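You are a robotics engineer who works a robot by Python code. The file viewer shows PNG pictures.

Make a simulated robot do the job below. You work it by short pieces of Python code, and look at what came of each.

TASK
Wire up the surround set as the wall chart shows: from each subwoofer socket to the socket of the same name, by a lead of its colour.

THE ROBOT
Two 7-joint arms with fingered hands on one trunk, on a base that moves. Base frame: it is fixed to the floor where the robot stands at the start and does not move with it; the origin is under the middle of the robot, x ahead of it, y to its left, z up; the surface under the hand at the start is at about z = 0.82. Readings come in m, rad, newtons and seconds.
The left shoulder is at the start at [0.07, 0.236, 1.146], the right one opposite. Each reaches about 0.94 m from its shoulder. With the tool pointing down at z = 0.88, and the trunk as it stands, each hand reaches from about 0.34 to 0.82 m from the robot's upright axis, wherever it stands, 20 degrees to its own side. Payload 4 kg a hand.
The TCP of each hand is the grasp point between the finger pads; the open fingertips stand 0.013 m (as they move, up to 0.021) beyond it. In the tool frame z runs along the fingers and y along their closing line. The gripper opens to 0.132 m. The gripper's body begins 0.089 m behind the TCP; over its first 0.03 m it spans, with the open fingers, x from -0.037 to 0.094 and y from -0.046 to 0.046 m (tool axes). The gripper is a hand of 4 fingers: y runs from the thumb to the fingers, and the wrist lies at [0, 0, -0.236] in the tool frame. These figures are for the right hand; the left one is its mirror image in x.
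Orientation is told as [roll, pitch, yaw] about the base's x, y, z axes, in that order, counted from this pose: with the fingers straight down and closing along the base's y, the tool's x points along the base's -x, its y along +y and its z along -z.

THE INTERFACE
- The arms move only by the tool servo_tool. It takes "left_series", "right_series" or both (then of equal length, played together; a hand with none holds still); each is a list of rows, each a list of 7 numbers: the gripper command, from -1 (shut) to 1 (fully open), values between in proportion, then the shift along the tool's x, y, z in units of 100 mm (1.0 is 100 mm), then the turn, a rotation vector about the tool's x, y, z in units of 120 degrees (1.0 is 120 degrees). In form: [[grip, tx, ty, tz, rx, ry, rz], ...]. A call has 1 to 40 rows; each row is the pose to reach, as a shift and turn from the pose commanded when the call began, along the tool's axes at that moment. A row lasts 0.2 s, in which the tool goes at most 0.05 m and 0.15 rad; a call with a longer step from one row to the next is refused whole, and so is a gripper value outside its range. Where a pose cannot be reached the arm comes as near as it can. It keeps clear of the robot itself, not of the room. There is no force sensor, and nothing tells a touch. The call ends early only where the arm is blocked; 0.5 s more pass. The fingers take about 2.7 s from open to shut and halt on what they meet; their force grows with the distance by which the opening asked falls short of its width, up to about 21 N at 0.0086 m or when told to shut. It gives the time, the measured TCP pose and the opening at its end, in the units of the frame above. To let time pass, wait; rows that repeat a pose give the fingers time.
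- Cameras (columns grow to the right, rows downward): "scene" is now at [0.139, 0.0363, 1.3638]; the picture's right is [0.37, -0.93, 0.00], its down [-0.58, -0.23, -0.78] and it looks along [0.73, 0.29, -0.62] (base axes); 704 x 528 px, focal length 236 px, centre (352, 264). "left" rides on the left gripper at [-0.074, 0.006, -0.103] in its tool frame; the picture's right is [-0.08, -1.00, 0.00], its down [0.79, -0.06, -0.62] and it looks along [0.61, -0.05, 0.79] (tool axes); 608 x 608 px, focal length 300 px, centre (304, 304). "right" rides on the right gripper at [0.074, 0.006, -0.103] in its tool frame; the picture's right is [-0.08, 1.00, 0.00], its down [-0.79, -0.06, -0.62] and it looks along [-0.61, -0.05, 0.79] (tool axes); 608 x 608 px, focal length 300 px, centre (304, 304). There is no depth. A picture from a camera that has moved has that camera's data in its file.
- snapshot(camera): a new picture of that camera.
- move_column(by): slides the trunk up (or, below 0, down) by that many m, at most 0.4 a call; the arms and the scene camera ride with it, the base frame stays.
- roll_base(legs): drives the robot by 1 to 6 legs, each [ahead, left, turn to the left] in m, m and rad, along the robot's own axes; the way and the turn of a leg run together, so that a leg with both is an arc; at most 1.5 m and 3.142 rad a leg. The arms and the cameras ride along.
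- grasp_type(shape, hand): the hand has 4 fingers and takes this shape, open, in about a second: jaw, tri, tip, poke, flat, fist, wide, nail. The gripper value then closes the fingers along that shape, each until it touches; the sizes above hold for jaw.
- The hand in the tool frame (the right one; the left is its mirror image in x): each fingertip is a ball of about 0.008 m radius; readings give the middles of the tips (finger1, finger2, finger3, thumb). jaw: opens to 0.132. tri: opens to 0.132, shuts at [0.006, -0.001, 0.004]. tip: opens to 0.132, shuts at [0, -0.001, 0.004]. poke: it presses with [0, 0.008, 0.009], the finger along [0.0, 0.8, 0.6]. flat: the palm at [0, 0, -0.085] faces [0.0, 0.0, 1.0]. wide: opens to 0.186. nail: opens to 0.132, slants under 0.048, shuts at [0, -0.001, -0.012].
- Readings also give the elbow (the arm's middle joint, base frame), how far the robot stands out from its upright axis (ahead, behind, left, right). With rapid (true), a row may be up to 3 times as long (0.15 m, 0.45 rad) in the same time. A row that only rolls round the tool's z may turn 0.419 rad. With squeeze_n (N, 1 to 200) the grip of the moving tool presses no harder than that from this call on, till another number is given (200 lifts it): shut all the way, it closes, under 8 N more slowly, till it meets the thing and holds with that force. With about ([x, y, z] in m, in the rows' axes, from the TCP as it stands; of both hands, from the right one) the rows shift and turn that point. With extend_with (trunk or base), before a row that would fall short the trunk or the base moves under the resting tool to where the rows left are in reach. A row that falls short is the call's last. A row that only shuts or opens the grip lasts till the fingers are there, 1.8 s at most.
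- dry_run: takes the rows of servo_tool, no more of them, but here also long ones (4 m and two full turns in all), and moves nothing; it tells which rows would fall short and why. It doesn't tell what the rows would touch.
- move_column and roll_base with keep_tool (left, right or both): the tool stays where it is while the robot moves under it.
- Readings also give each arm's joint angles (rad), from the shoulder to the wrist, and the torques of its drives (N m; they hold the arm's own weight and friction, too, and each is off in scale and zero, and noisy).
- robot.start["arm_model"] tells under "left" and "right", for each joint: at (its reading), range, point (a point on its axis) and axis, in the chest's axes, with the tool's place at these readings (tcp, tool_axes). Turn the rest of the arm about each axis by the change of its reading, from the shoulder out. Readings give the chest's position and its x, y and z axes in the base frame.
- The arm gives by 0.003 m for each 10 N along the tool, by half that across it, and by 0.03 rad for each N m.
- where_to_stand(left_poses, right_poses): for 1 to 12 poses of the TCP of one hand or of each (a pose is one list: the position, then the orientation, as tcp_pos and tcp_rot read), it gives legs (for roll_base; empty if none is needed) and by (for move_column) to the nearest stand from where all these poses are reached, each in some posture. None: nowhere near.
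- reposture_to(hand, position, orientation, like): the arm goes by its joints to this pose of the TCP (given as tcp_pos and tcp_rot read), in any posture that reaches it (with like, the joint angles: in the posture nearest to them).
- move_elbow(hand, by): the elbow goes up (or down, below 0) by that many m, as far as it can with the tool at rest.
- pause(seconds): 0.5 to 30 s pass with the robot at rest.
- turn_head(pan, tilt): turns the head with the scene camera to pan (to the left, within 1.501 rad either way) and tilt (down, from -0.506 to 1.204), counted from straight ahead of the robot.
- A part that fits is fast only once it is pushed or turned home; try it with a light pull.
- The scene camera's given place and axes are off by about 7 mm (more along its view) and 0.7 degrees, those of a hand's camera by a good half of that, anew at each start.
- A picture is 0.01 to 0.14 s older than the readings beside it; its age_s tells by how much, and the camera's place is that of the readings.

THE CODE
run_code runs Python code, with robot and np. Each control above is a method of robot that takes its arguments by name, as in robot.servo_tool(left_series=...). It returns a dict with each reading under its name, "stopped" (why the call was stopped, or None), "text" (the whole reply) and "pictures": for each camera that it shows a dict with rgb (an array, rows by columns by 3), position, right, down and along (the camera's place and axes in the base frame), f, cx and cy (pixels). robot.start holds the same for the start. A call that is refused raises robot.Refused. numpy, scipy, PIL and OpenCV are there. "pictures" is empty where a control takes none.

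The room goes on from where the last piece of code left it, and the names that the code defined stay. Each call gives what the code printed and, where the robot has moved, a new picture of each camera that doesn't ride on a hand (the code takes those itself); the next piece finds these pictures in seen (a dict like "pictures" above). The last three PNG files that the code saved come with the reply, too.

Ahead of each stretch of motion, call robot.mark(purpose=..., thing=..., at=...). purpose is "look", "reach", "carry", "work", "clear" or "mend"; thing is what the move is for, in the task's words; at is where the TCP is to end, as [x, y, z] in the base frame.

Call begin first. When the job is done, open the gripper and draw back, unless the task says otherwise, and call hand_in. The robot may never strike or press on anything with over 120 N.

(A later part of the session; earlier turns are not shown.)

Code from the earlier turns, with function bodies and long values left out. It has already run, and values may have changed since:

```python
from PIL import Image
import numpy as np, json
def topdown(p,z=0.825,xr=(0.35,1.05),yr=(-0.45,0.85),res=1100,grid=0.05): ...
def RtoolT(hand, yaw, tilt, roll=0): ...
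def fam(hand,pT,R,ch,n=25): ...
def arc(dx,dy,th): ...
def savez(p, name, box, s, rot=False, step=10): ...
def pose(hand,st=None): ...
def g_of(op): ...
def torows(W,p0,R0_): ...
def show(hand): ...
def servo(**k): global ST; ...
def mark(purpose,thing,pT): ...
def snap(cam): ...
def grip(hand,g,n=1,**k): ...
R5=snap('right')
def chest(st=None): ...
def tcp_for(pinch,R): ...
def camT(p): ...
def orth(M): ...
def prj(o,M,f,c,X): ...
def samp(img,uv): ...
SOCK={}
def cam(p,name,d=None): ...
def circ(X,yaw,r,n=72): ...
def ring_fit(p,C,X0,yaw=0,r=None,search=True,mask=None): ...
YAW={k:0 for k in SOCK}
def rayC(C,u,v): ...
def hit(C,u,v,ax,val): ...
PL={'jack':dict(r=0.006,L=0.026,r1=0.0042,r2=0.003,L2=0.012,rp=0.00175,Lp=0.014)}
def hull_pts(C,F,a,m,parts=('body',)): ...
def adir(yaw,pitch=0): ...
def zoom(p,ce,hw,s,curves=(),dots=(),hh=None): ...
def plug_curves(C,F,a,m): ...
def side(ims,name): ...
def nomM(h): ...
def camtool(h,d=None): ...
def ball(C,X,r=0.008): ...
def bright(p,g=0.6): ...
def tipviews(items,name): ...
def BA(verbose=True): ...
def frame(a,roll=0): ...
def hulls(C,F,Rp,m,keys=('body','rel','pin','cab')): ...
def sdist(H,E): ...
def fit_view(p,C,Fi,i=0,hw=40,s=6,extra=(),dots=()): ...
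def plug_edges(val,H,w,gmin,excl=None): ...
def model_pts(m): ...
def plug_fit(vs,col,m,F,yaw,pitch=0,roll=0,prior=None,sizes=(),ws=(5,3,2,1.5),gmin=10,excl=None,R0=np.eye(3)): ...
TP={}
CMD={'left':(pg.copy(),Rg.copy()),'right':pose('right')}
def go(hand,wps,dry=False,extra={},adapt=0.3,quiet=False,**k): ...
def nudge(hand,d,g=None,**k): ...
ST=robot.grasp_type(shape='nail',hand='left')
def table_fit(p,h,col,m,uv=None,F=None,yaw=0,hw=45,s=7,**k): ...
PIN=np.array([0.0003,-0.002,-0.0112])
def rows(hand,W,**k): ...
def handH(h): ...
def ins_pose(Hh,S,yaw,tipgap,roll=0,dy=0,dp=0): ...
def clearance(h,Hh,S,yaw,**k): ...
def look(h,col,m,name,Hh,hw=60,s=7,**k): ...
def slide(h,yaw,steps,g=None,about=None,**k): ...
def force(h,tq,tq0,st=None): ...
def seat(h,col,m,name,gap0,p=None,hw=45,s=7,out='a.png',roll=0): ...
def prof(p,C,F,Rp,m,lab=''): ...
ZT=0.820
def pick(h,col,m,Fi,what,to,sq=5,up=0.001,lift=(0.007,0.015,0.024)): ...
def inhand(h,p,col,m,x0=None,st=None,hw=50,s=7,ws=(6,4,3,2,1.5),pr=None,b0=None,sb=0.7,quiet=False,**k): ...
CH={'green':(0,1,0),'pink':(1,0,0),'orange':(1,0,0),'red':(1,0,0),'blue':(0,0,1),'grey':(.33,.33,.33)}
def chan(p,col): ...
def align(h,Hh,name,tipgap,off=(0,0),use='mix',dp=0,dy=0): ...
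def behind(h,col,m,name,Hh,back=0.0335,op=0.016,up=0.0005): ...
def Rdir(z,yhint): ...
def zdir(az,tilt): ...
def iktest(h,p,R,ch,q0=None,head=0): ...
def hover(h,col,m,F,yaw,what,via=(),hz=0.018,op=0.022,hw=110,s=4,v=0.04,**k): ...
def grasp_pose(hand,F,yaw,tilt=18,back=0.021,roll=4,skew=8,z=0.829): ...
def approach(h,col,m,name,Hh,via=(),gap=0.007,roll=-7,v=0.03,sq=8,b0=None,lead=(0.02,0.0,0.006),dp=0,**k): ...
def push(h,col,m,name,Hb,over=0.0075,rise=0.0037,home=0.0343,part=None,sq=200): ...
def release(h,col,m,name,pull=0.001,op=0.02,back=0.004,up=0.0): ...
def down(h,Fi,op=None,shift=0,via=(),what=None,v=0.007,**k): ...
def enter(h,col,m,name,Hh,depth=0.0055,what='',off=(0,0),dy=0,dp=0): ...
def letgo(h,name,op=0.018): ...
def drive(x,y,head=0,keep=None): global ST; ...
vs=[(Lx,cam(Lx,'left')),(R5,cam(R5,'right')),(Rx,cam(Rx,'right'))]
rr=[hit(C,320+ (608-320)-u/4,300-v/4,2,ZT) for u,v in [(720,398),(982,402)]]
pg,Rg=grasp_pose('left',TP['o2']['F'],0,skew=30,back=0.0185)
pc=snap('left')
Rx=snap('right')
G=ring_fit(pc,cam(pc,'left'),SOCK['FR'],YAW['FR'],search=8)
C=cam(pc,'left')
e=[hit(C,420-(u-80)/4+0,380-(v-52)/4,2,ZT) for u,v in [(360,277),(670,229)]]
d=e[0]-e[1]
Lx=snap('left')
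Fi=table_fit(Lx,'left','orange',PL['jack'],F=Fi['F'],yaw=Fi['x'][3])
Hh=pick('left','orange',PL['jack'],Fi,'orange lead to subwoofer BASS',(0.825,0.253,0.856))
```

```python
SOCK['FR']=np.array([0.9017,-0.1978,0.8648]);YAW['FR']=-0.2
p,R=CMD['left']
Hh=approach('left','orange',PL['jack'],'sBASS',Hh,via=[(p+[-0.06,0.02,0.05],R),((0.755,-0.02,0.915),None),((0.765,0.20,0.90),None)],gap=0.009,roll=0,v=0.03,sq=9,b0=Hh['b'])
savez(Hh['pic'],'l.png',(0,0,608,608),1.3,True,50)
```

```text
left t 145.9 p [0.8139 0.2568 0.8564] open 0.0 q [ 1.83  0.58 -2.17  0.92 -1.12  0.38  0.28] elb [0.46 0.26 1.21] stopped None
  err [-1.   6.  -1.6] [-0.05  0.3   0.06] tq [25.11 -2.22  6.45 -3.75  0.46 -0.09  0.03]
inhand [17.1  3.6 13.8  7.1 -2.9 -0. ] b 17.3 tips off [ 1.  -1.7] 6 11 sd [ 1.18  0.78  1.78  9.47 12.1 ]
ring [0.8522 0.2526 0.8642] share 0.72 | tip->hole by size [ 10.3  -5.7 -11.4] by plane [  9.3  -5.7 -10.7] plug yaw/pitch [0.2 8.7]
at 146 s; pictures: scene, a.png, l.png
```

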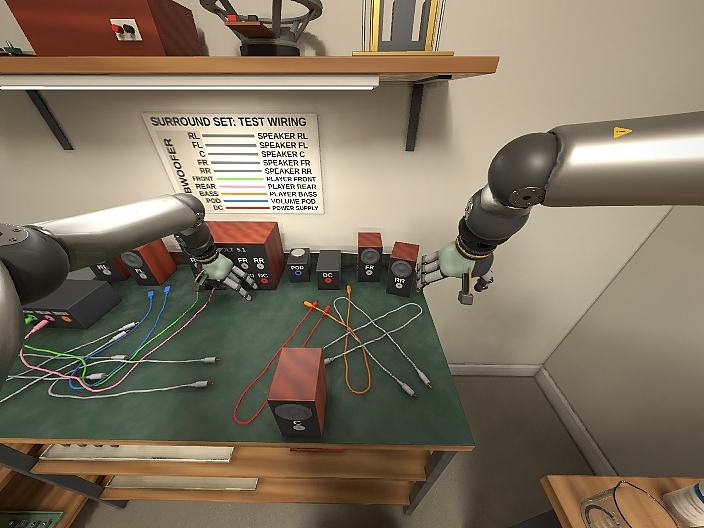

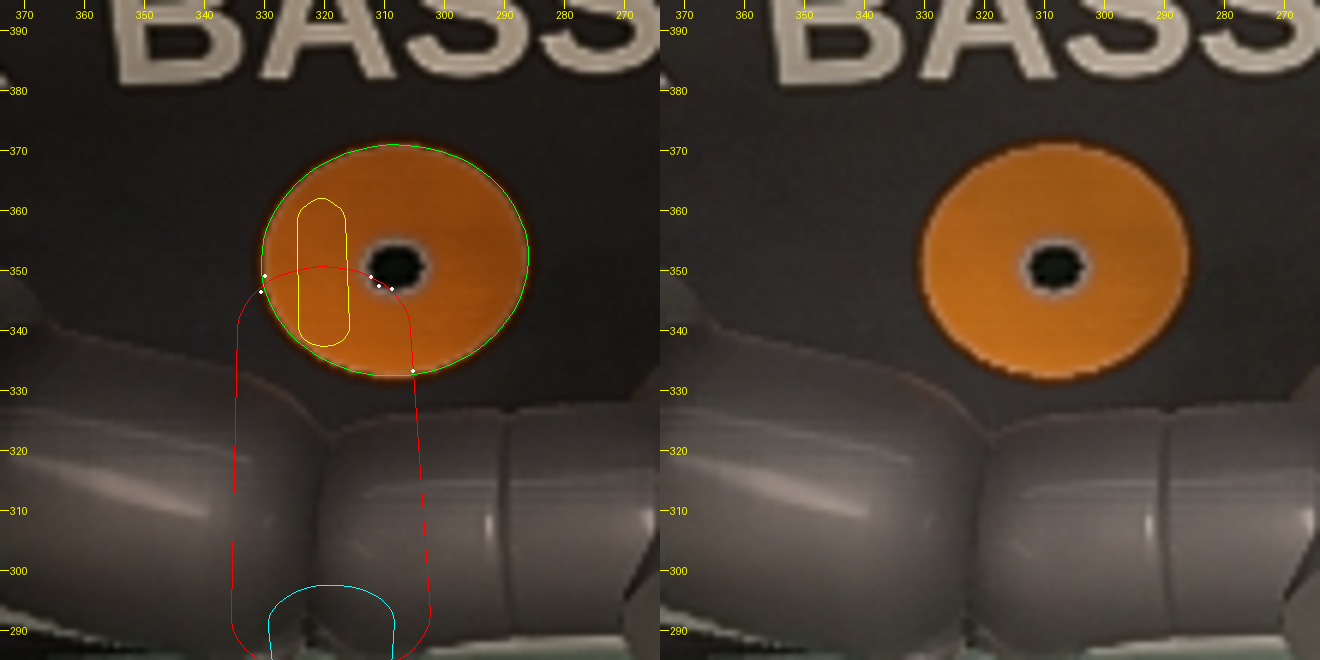

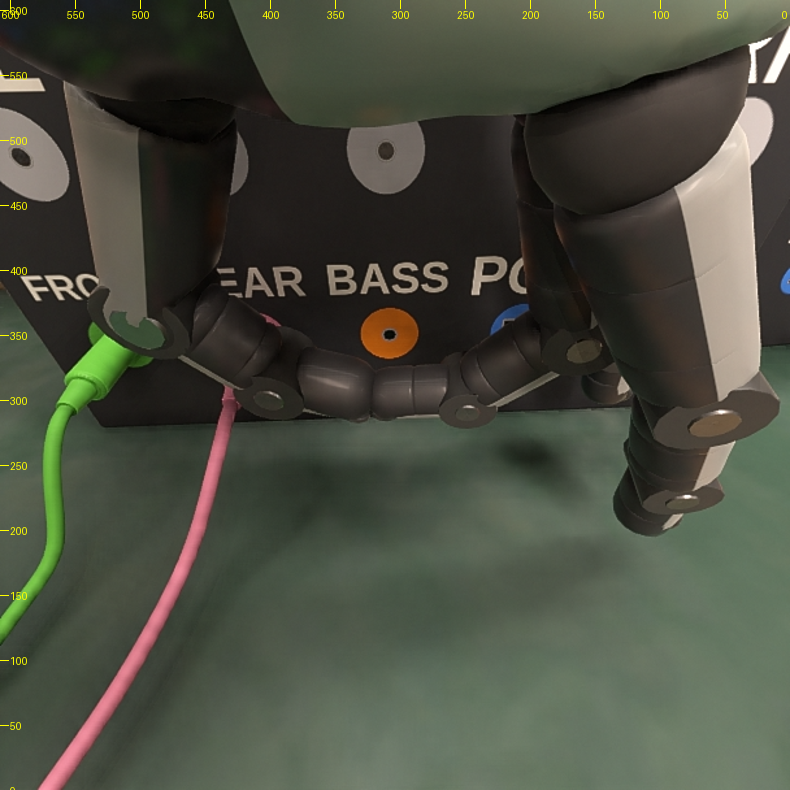

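```python
Ps=snap('scene');savez(Ps,'a.png',(270,265,450,420),7);topdown(Ps,0.826,(0.45,0.95),(-0.4,0.2),2200).save('b.png')
```

```text
at 146 s; pictures: a.png, b.png
```

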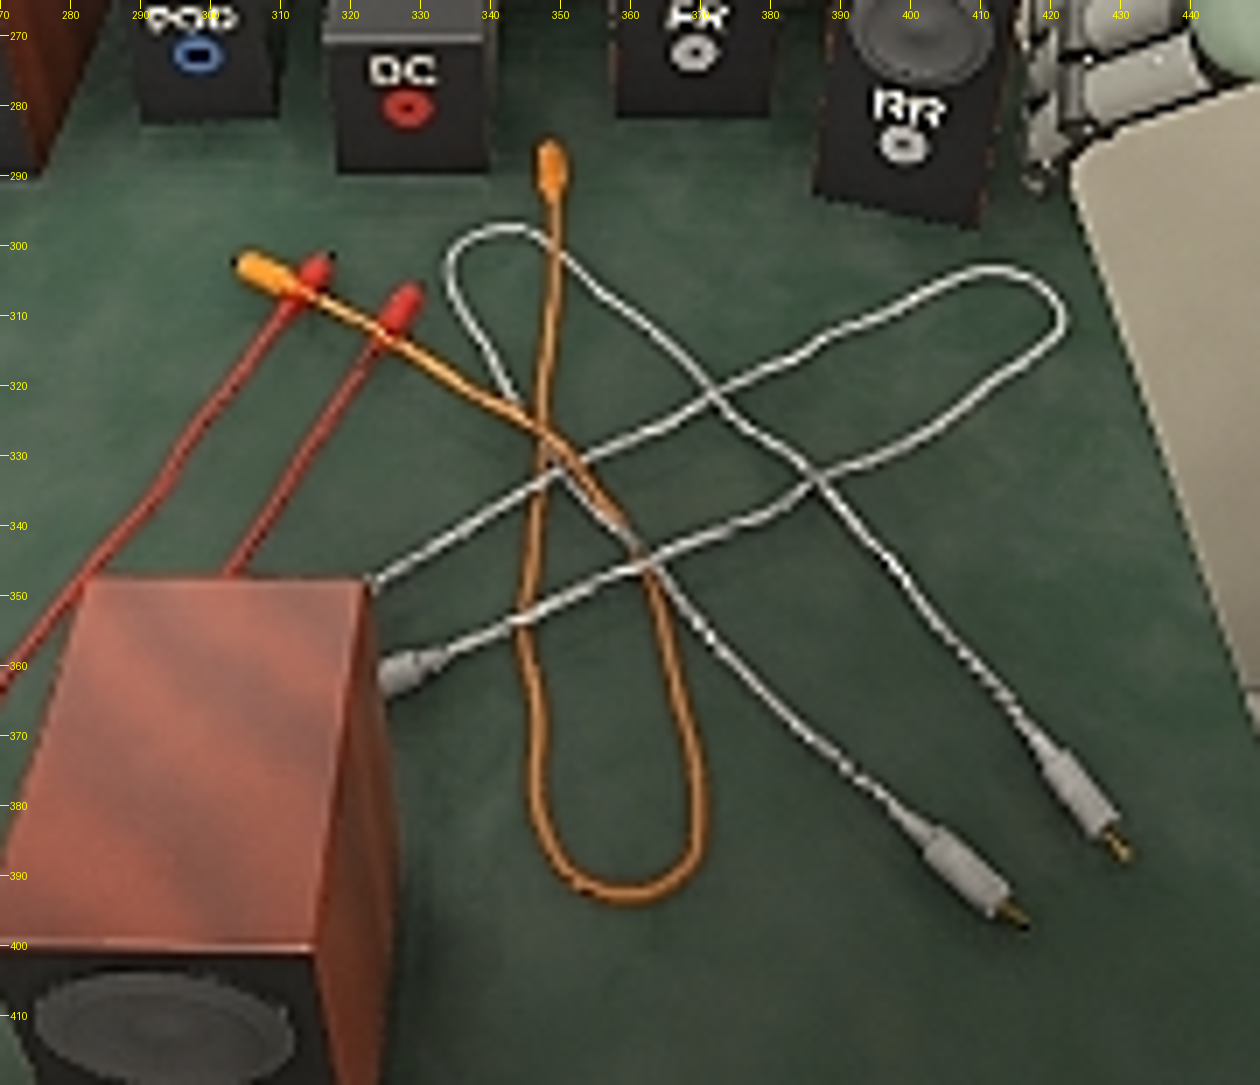

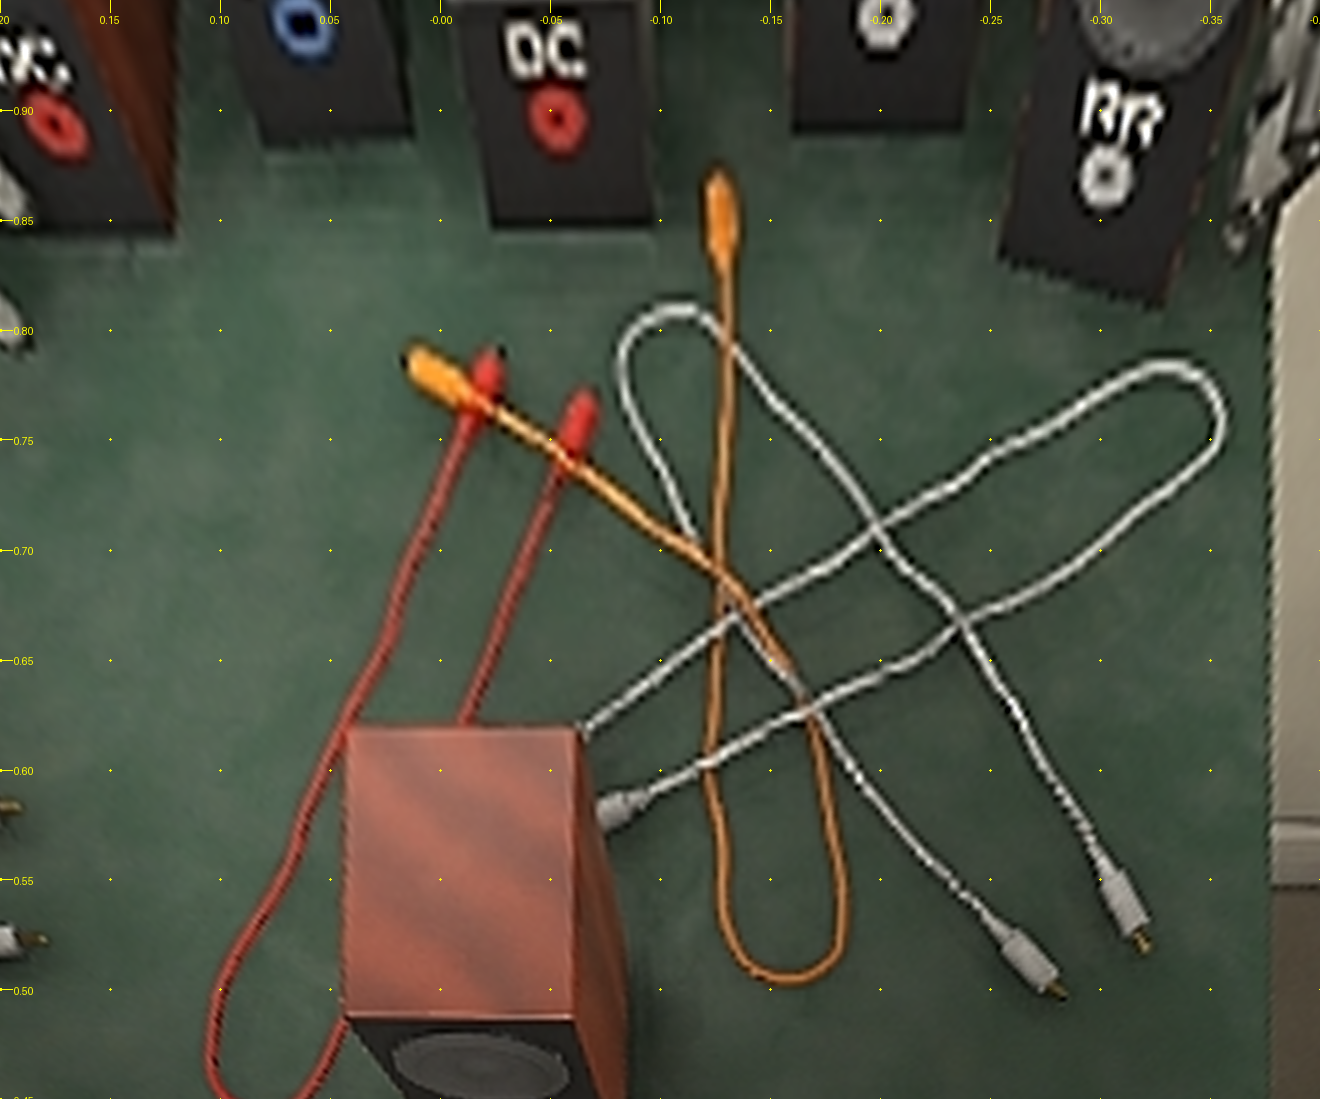

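```python
import inspect
print(CH)
ps=snap('scene');pl=snap('left');pr=snap('right')
Image.fromarray(np.asarray(ps['rgb']).astype(np.uint8)).resize((1408,1056),Image.BICUBIC).save('a.png')
side([Image.fromarray(np.asarray(p['rgb']).astype(np.uint8)).rotate(180) for p in (pl,pr)],'b.png')
```

```text
{'green': (0, 1, 0), 'pink': (1, 0, 0), 'orange': (1, 0, 0), 'red': (1, 0, 0), 'blue': (0, 0, 1), 'grey': (0.33, 0.33, 0.33)}
at 146 s; pictures: a.png, b.png
```

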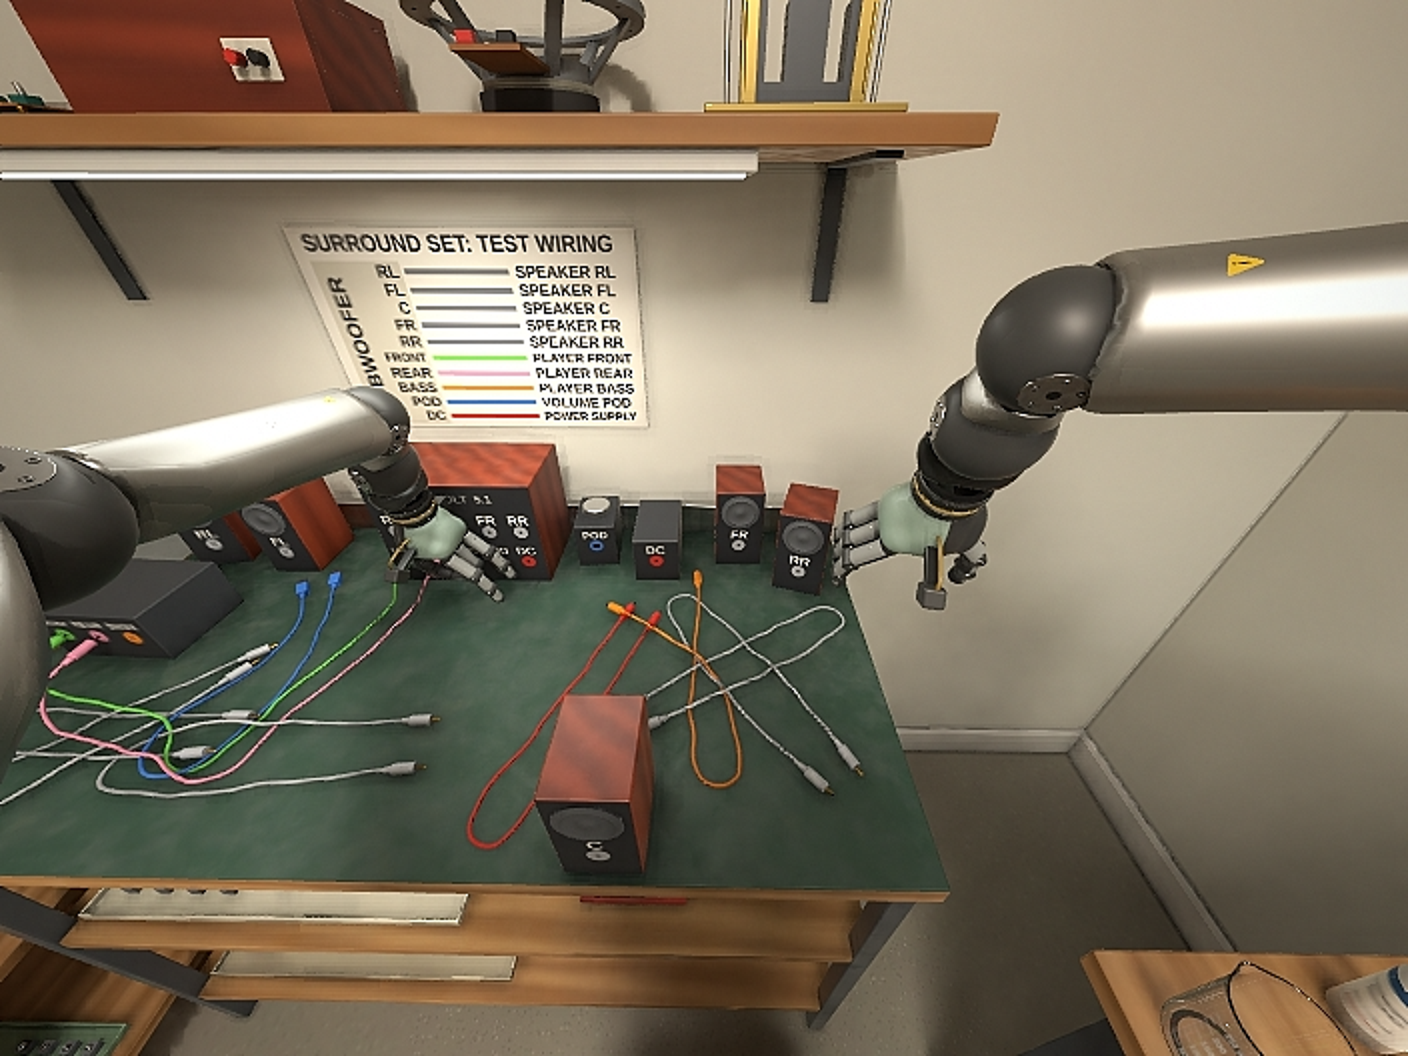

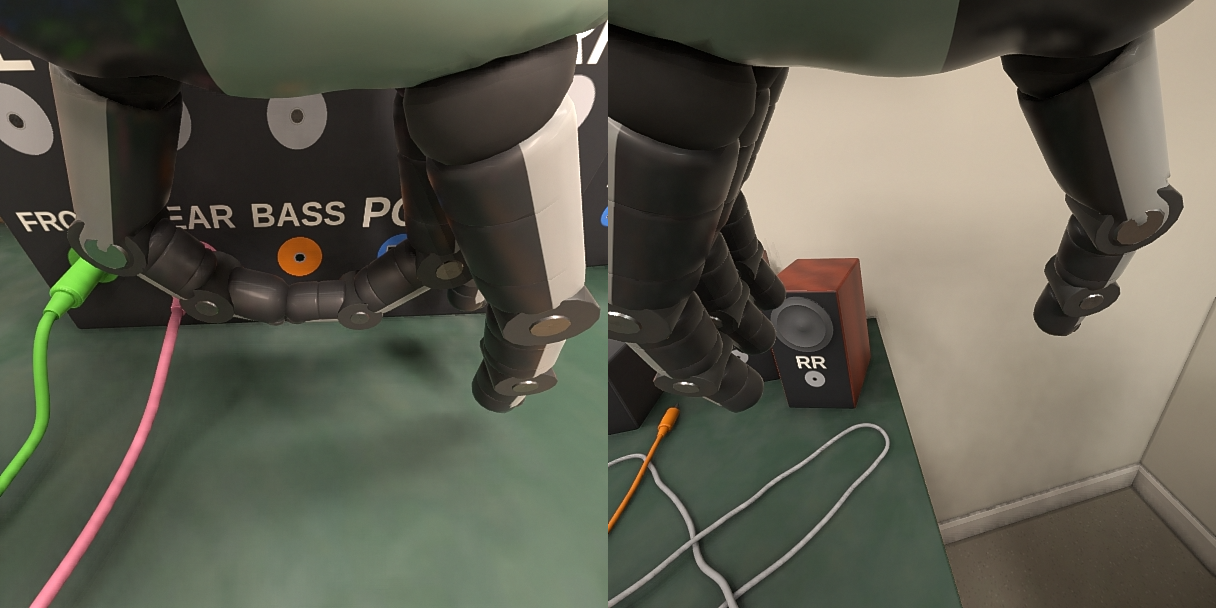

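```python
savez(ps,'a.png',(220,260,450,440),6,False,20)
topdown(ps,0.825,(0.40,1.0),(-0.40,0.35),1600).save('b.png')
savez(pr,'c.png',(300,0,608,260),4,True,20)
print(PIN, ST['left_fingertips'], ST['left_opening'])
print(ST['text'])
```

```text
[ 0.0003 -0.002  -0.0112] [[-0.0227, 0.0765, 0.0044], [0.0004, 0.0029, -0.012], [0.0234, 0.0779, 0.0031], [-0.0001, -0.008, -0.014]] 0.0
time: 145.9
left_tcp_pos: [0.7181, 0.4612, 0.8564]
left_tcp_rot: [-0.024, 0.199, -2.999]
left_opening: 0.0
left_shape: nail
left_fingertips: [[-0.0227, 0.0765, 0.0044], [0.0004, 0.0029, -0.012], [0.0234, 0.0779, 0.0031], [-0.0001, -0.008, -0.014]]
left_joint angles: [1.831, 0.578, -2.173, 0.918, -1.124, 0.379, 0.283]
left_joint torques: [25.11, -2.22, 6.45, -3.75, 0.46, -0.09, 0.03]
left_elbow: [0.3754, 0.3742, 1.2075]
right_tcp_pos: [0.7355, -0.1741, 1.0209]
right_tcp_rot: [-0.001, -0.443, 0.092]
right_opening: 0.1093
right_shape: jaw
right_fingertips: [[0.0235, 0.0631, 0.0054], [-0.0007, 0.063, 0.0053], [-0.0225, 0.0635, 0.0051], [0.0003, -0.0645, 0.0039]]
right_joint angles: [2.454, 0.653, -2.19, 2.044, -1.194, 0.143, 1.473]
right_joint torques: [16.05, -2.02, 7.18, -6.04, -0.1, -0.46, 0.05]
right_elbow: [0.5031, -0.4519, 1.3605]
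left joints allow a turn about the tool's z of: [3.491, -2.967]
trunk travel left (down, up): [-0.624, 0.316]
robot x, y, heading: [0.1289, -0.1134, 0.274]
stands out: [0.747, 0.288, 0.483, 0.506]
chest position: [0.1338, -0.114, 1.144]
chest axes: [[0.9626, 0.2708, -0.0041], [-0.2708, 0.9626, -0.0003], [0.0039, 0.0014, 1.0]]
head pan, tilt: [-0.002, 0.62]
at 146 s; pictures: a.png, b.png, c.png
```

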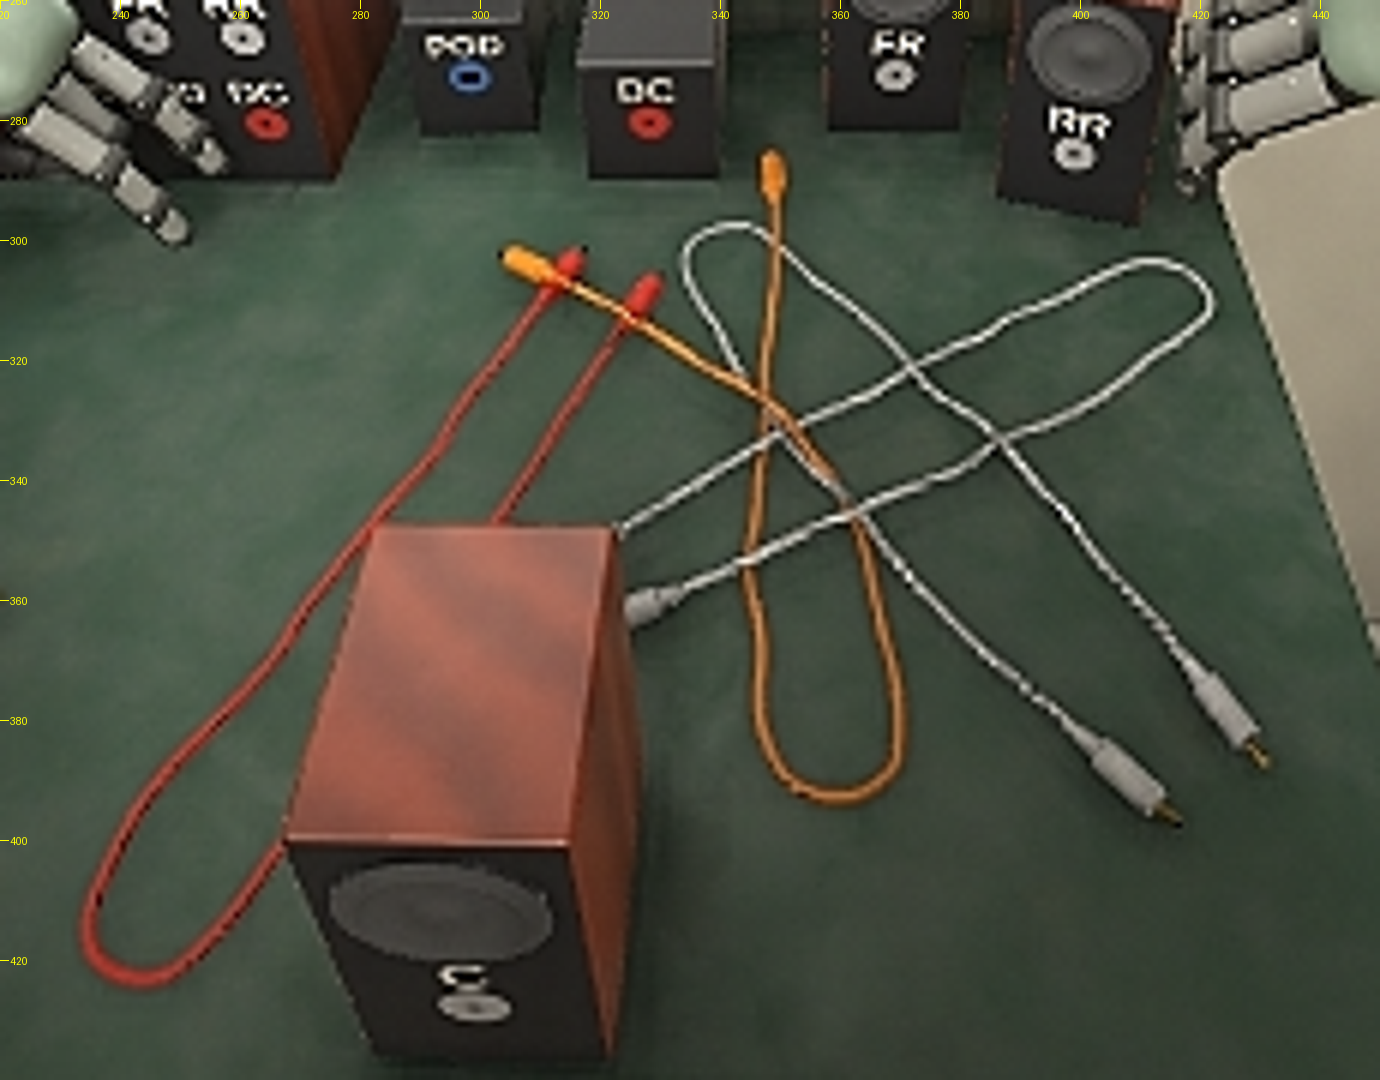

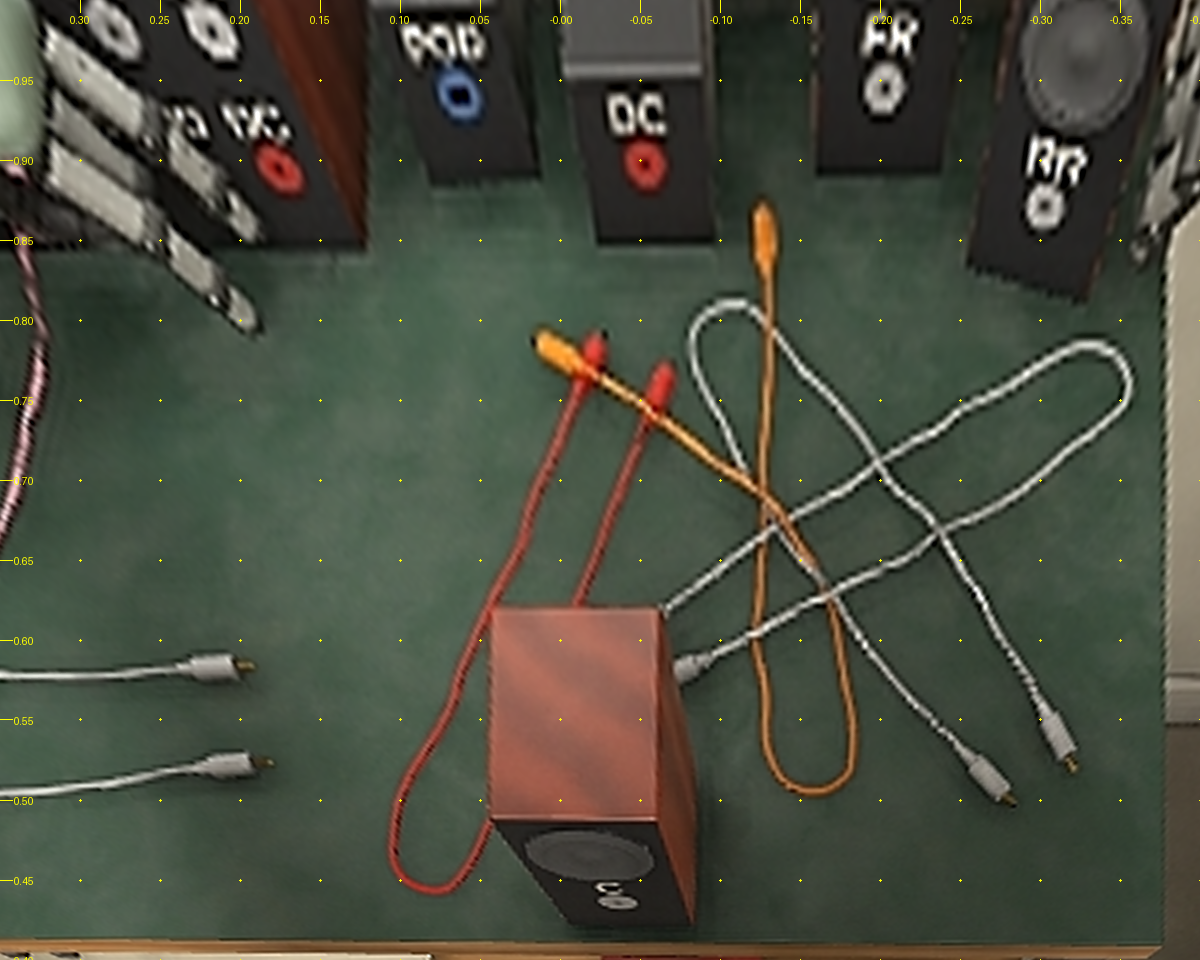

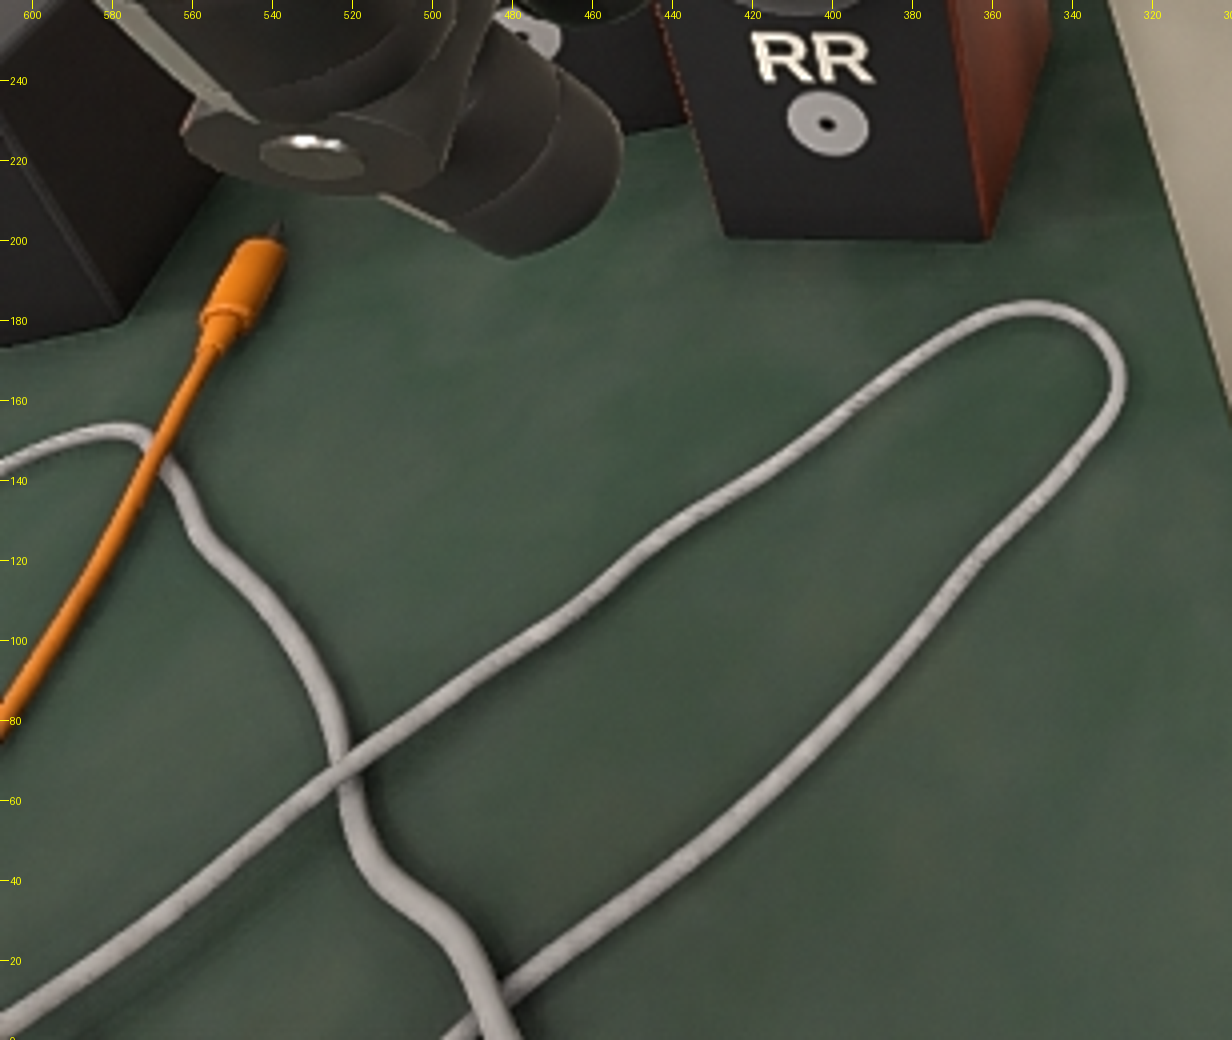

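```python
CMD['left']=pose('left');m=PL['jack']
Rg=RtoolT('left',42,18,-5);pg=tcp_for((0.762,-0.016,0.868),Rg)
mark('mend','orange plug that slipped out',pg)
go('left',[((0.785,0.250,0.866),None,g_of(0.01)),((0.745,0.12,0.90),RtoolT('left',20,18,-5),g_of(0.02)),(pg+[0,0.01,0.02],Rg),(pg,Rg)],v=0.04)
print(ST['left_fingertips'])
p=snap('left');savez(p,'a.png',(0,0,608,608),1.7,True,50);savez(p,'b.png',(170,150,410,390),5,True,10)
```

```text
left t 149.3 p [ 0.7674 -0.0191  0.8575] open 0.0184 q [ 1.85  0.23 -2.01  1.34 -1.26  0.01  1.84] elb [0.5  0.14 1.22] stopped None
  err [ 1.1 -3.   0. ] [ 0.27 -0.38 -0.2 ] tq [24.22  0.66  7.66 -3.59  0.24 -0.49  0.05]
[[-0.0233, 0.1028, -0.0112], [-0.0005, 0.0185, -0.0109], [0.0234, 0.1024, -0.0127], [-0.0006, -0.0189, -0.0132]]
at 149 s; pictures: scene, a.png, b.png
```

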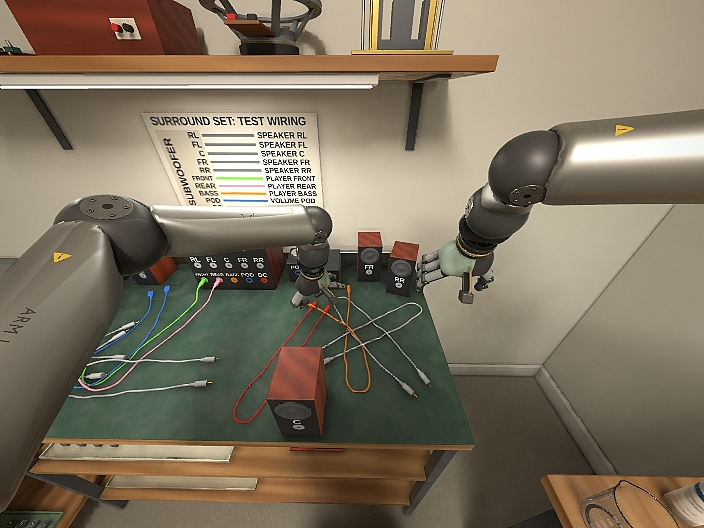

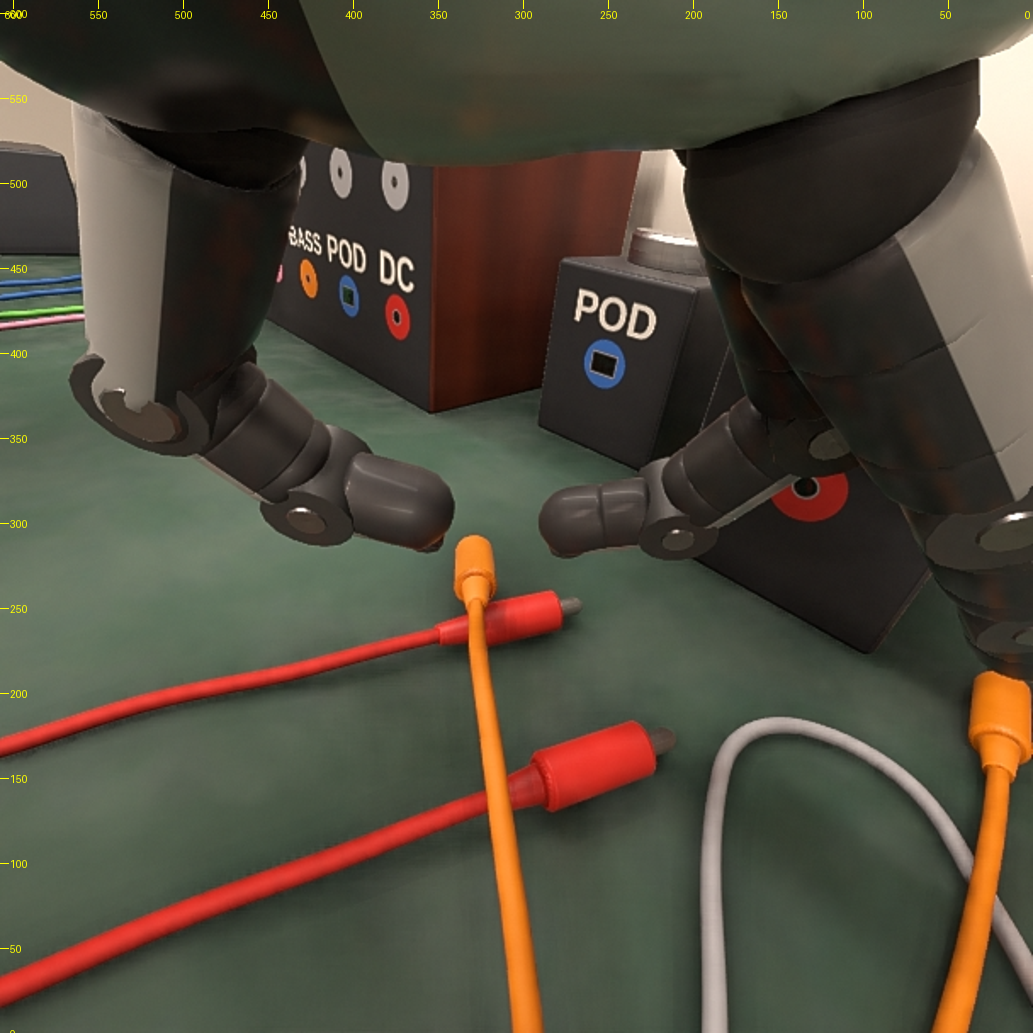

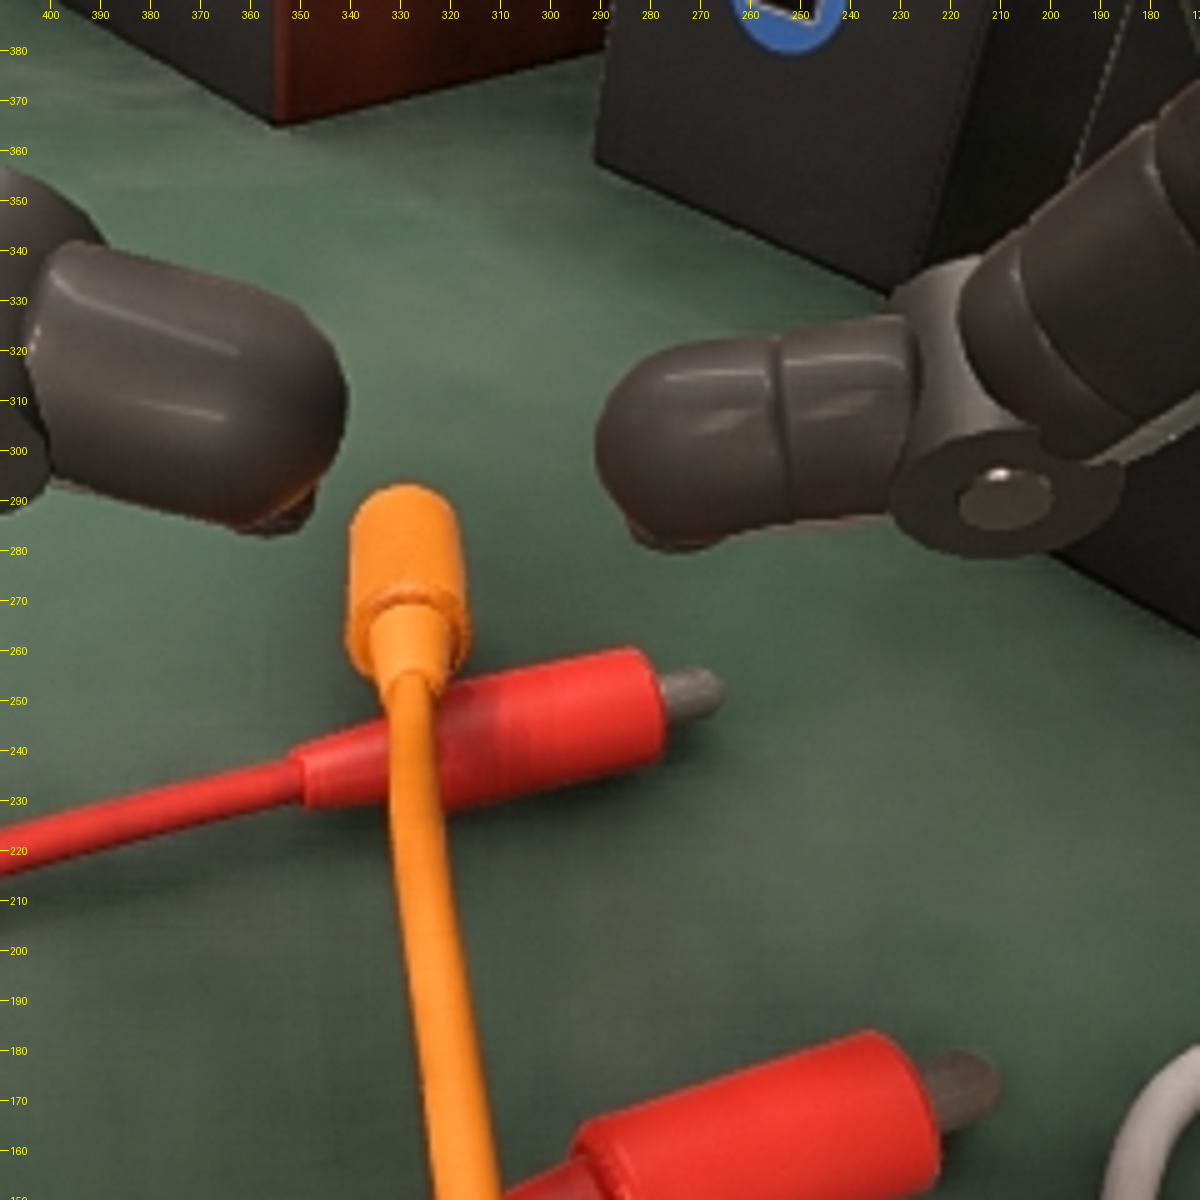

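```python
C=cam(p,'left');P_or=p
F0=hit(C,329,284,2,0.826);print(F0)
CH['or2']=(0.3,0.7,0)
Fi=plug_fit([(p,C)],'or2',m,F0,48,pitch=-14,prior=lambda x:[(x[2]-826)/1.0],ws=(6,4,3,2,1.5));print(Fi['x'].round(1),Fi['n'],Fi['N'],Fi['sd'].round(2))
i1=fit_view(p,C,Fi,0,45,6)
mr=dict(m);mr.update(r=0.0062,L=0.025,rp=0.00275,Lp=0.009,r1=0.0045,r2=0.003,L2=0.011)
A=hit(C,226,168,2,0.826);B=hit(C,288,148,2,0.826);yw=np.degrees(np.arctan2(*(A-B)[[1,0]]));print(A,B,yw,np.linalg.norm(A-B))
Fr2=plug_fit([(p,C)],'red',mr,A,yw,prior=lambda x:[(x[2]-820-x[6])/0.1,x[4]/0.5],sizes=('r','L','r1','r2','L2'),ws=(6,4,3,2,1.5));print(Fr2['x'].round(2),Fr2['n'],Fr2['N'])
i2=fit_view(p,C,Fr2,0,60,5)
A=hit(C,279,250,2,0.826);B=hit(C,324,240,2,0.826);yw=np.degrees(np.arctan2(*(A-B)[[1,0]]))
Fr1=plug_fit([(p,C)],'red',Fr2['m'],A,yw,prior=lambda x:[(x[2]-820-Fr2['x'][6])/0.3,x[4]/0.5],ws=(6,4,3,2,1.5));print(Fr1['x'].round(2),Fr1['n'],Fr1['N'])
i3=fit_view(p,C,Fr1,0,50,5)
side([i1,i2,i3],'a.png')
pp,RR=pose('left');print(pp+np.array(ST['left_fingertips'])@RR.T)
print('DC box corners',hit(C,97,224,2,0.82),hit(C,202,279,2,0.82))
G=ring_fit(p,C,SOCK['POD'],3);print(G['X'],G['share'])
savez(p,'b.png',(200,330,400,470),6,True,10)
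```

```text
[0.789  0.0138 0.826 ]
[788.4  13.2 826.5  49.6 -13.1  -0. ] 91 98 [0.33 0.36 0.32 0.18 0.48 0.4 ]
[ 0.7736 -0.068   0.826 ] [ 0.7485 -0.0572  0.826 ] -23.42458981659415 0.02729560814047727
[772.25 -66.71 826.07 -22.01   0.03  -0.01   6.07  26.32   4.12   2.75
  11.54] 198 204
[789.59 -23.02 826.04 -21.99   0.02   0.02] 120 147
[[ 0.8163 -0.1123  0.8698]
 [ 0.7762 -0.0348  0.8693]
 [ 0.8478 -0.0818  0.8859]
 [ 0.7506 -0.0074  0.8681]]
DC box corners [ 0.8628 -0.0957  0.82  ] [ 0.8581 -0.0332  0.82  ]
[0.8937 0.048  0.866 ] 1.0
at 149 s; pictures: a.png, b.png
```

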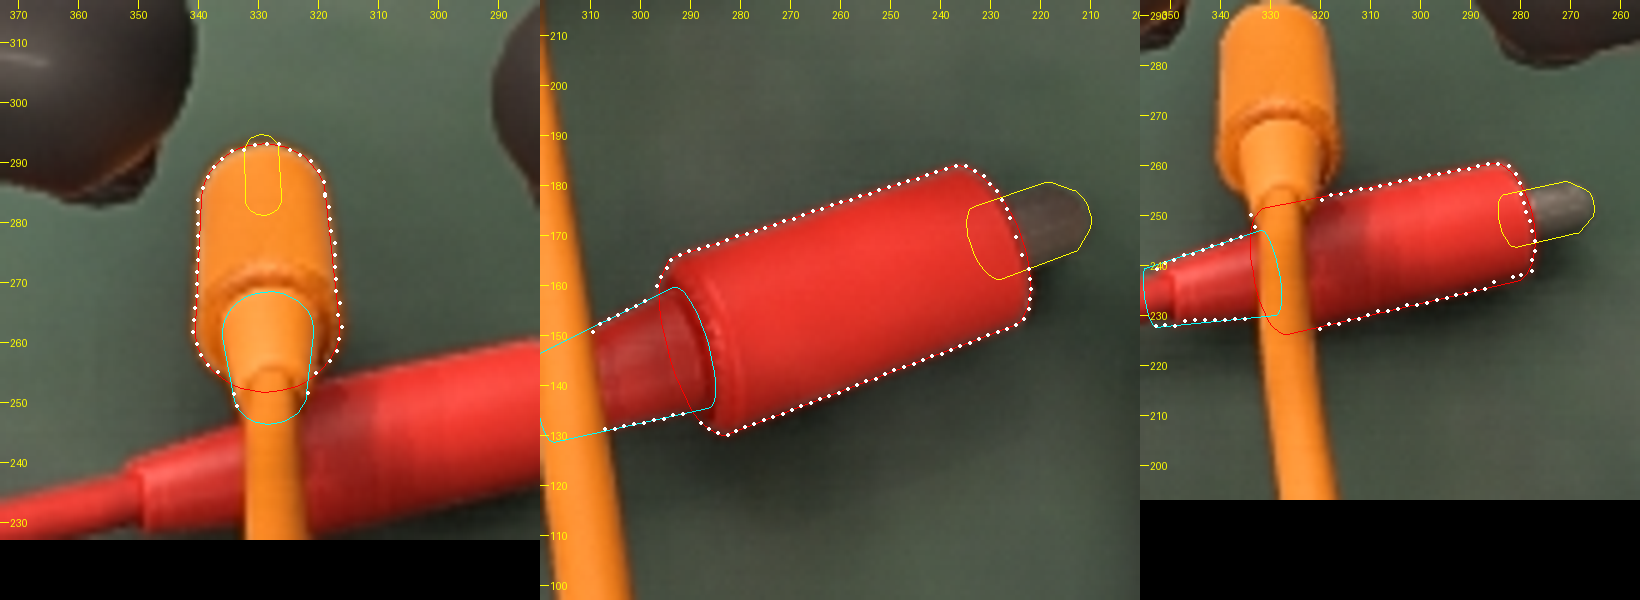

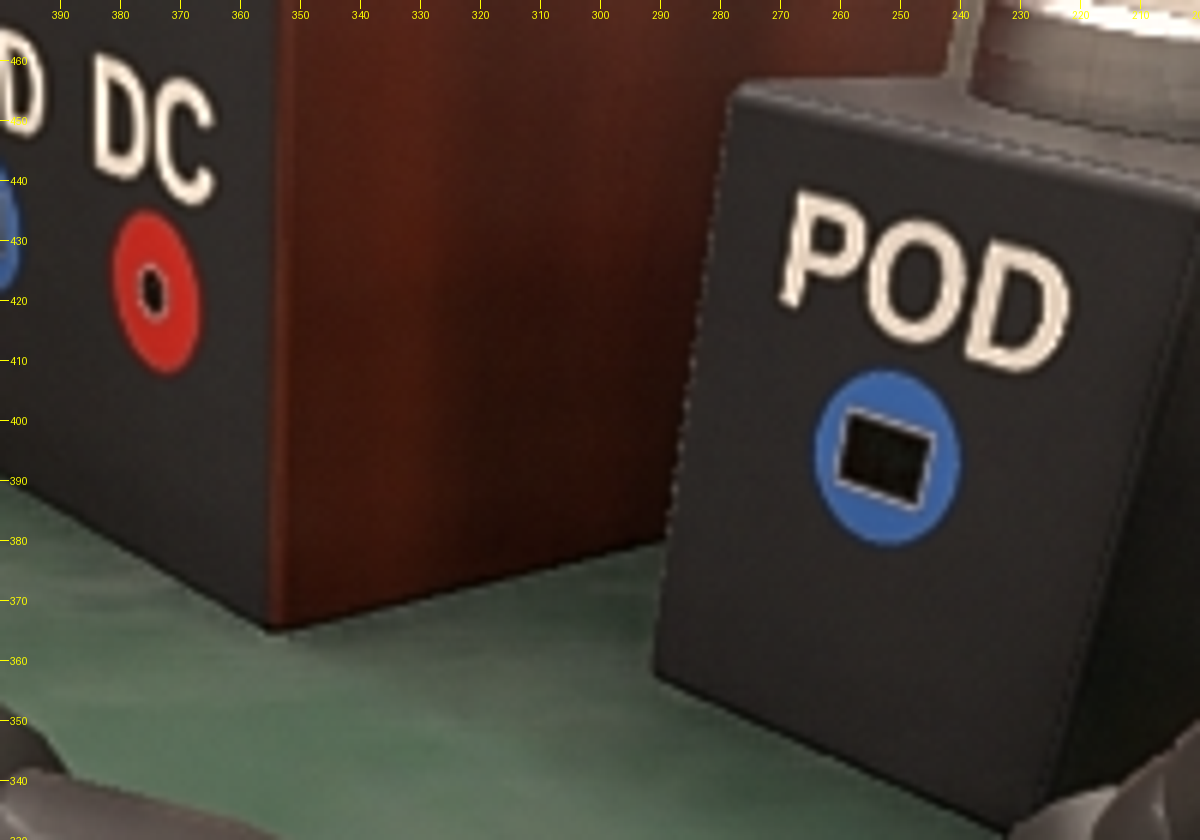

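```python
PL['dc']=dict(Fr2['m']);PL['dc'].update(r=0.006,L=0.0265,r1=0.004,r2=0.00287,L2=0.0105)
o,M,f,c=camtool('left');Rw=C[1].T@M;pw=C[0]-Rw@o;e=CMD['left'][0]-pw;print(e)
P=Fi['F']-Fi['R'][:,0]*0.0215;P[2]=0.8348
Rg=RtoolT('left',33,12,-15);pg=tcp_for(P,Rg)+np.r_[e[:2]*0.5,0]
print(pg+np.array(ST['left_fingertips'])@Rg.T)
mark('reach','orange plug',pg)
go('left',[(pg+[-0.002,-0.001,0.016],Rg,g_of(0.021)),(pg,Rg)],v=0.009,w=0.07,blend=0.005,adapt=0)
pp,RR=pose('left');print(pp+np.array(ST['left_fingertips'])@RR.T)
p=snap('left');C=cam(p,'left')
Fi2=plug_fit([(p,C)],'or2',m,Fi['F'],Fi['x'][3],pitch=Fi['x'][4],prior=lambda x:[(x[2]-826.5)/1.0],ws=(6,4,3,2,1.5));print(Fi2['x'].round(1),Fi2['n'],Fi2['N'])
side([fit_view(p,C,Fi2,0,70,5),zoom(bright(p,0.7),(310,290),140,3)],'a.png')
```

```text
[-0.0002  0.0015 -0.0007]
[[ 0.8112 -0.1005  0.8572]
 [ 0.785  -0.0191  0.8397]
 [ 0.8475 -0.0731  0.8679]
 [ 0.7645  0.0114  0.8321]]
left t 151.3 p [ 0.7806 -0.0086  0.8271] open 0.0209 q [ 1.78  0.44 -2.    1.42 -1.    0.02  1.61] elb [0.48 0.22 1.2 ] stopped None
  err [ 1.5 -3.6  2.4] [-0.24 -0.02  0.1 ] tq [22.61 -0.25  7.96 -2.49  0.59 -0.16 -0.01]
[[ 0.8129 -0.104   0.86  ]
 [ 0.7865 -0.0227  0.8421]
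 [ 0.8479 -0.0759  0.8677]
 [ 0.7658  0.009   0.8346]]
[787.   10.1 827.7  51.1 -16.1  -0.1] 120 136
at 151 s; pictures: scene, a.png
```

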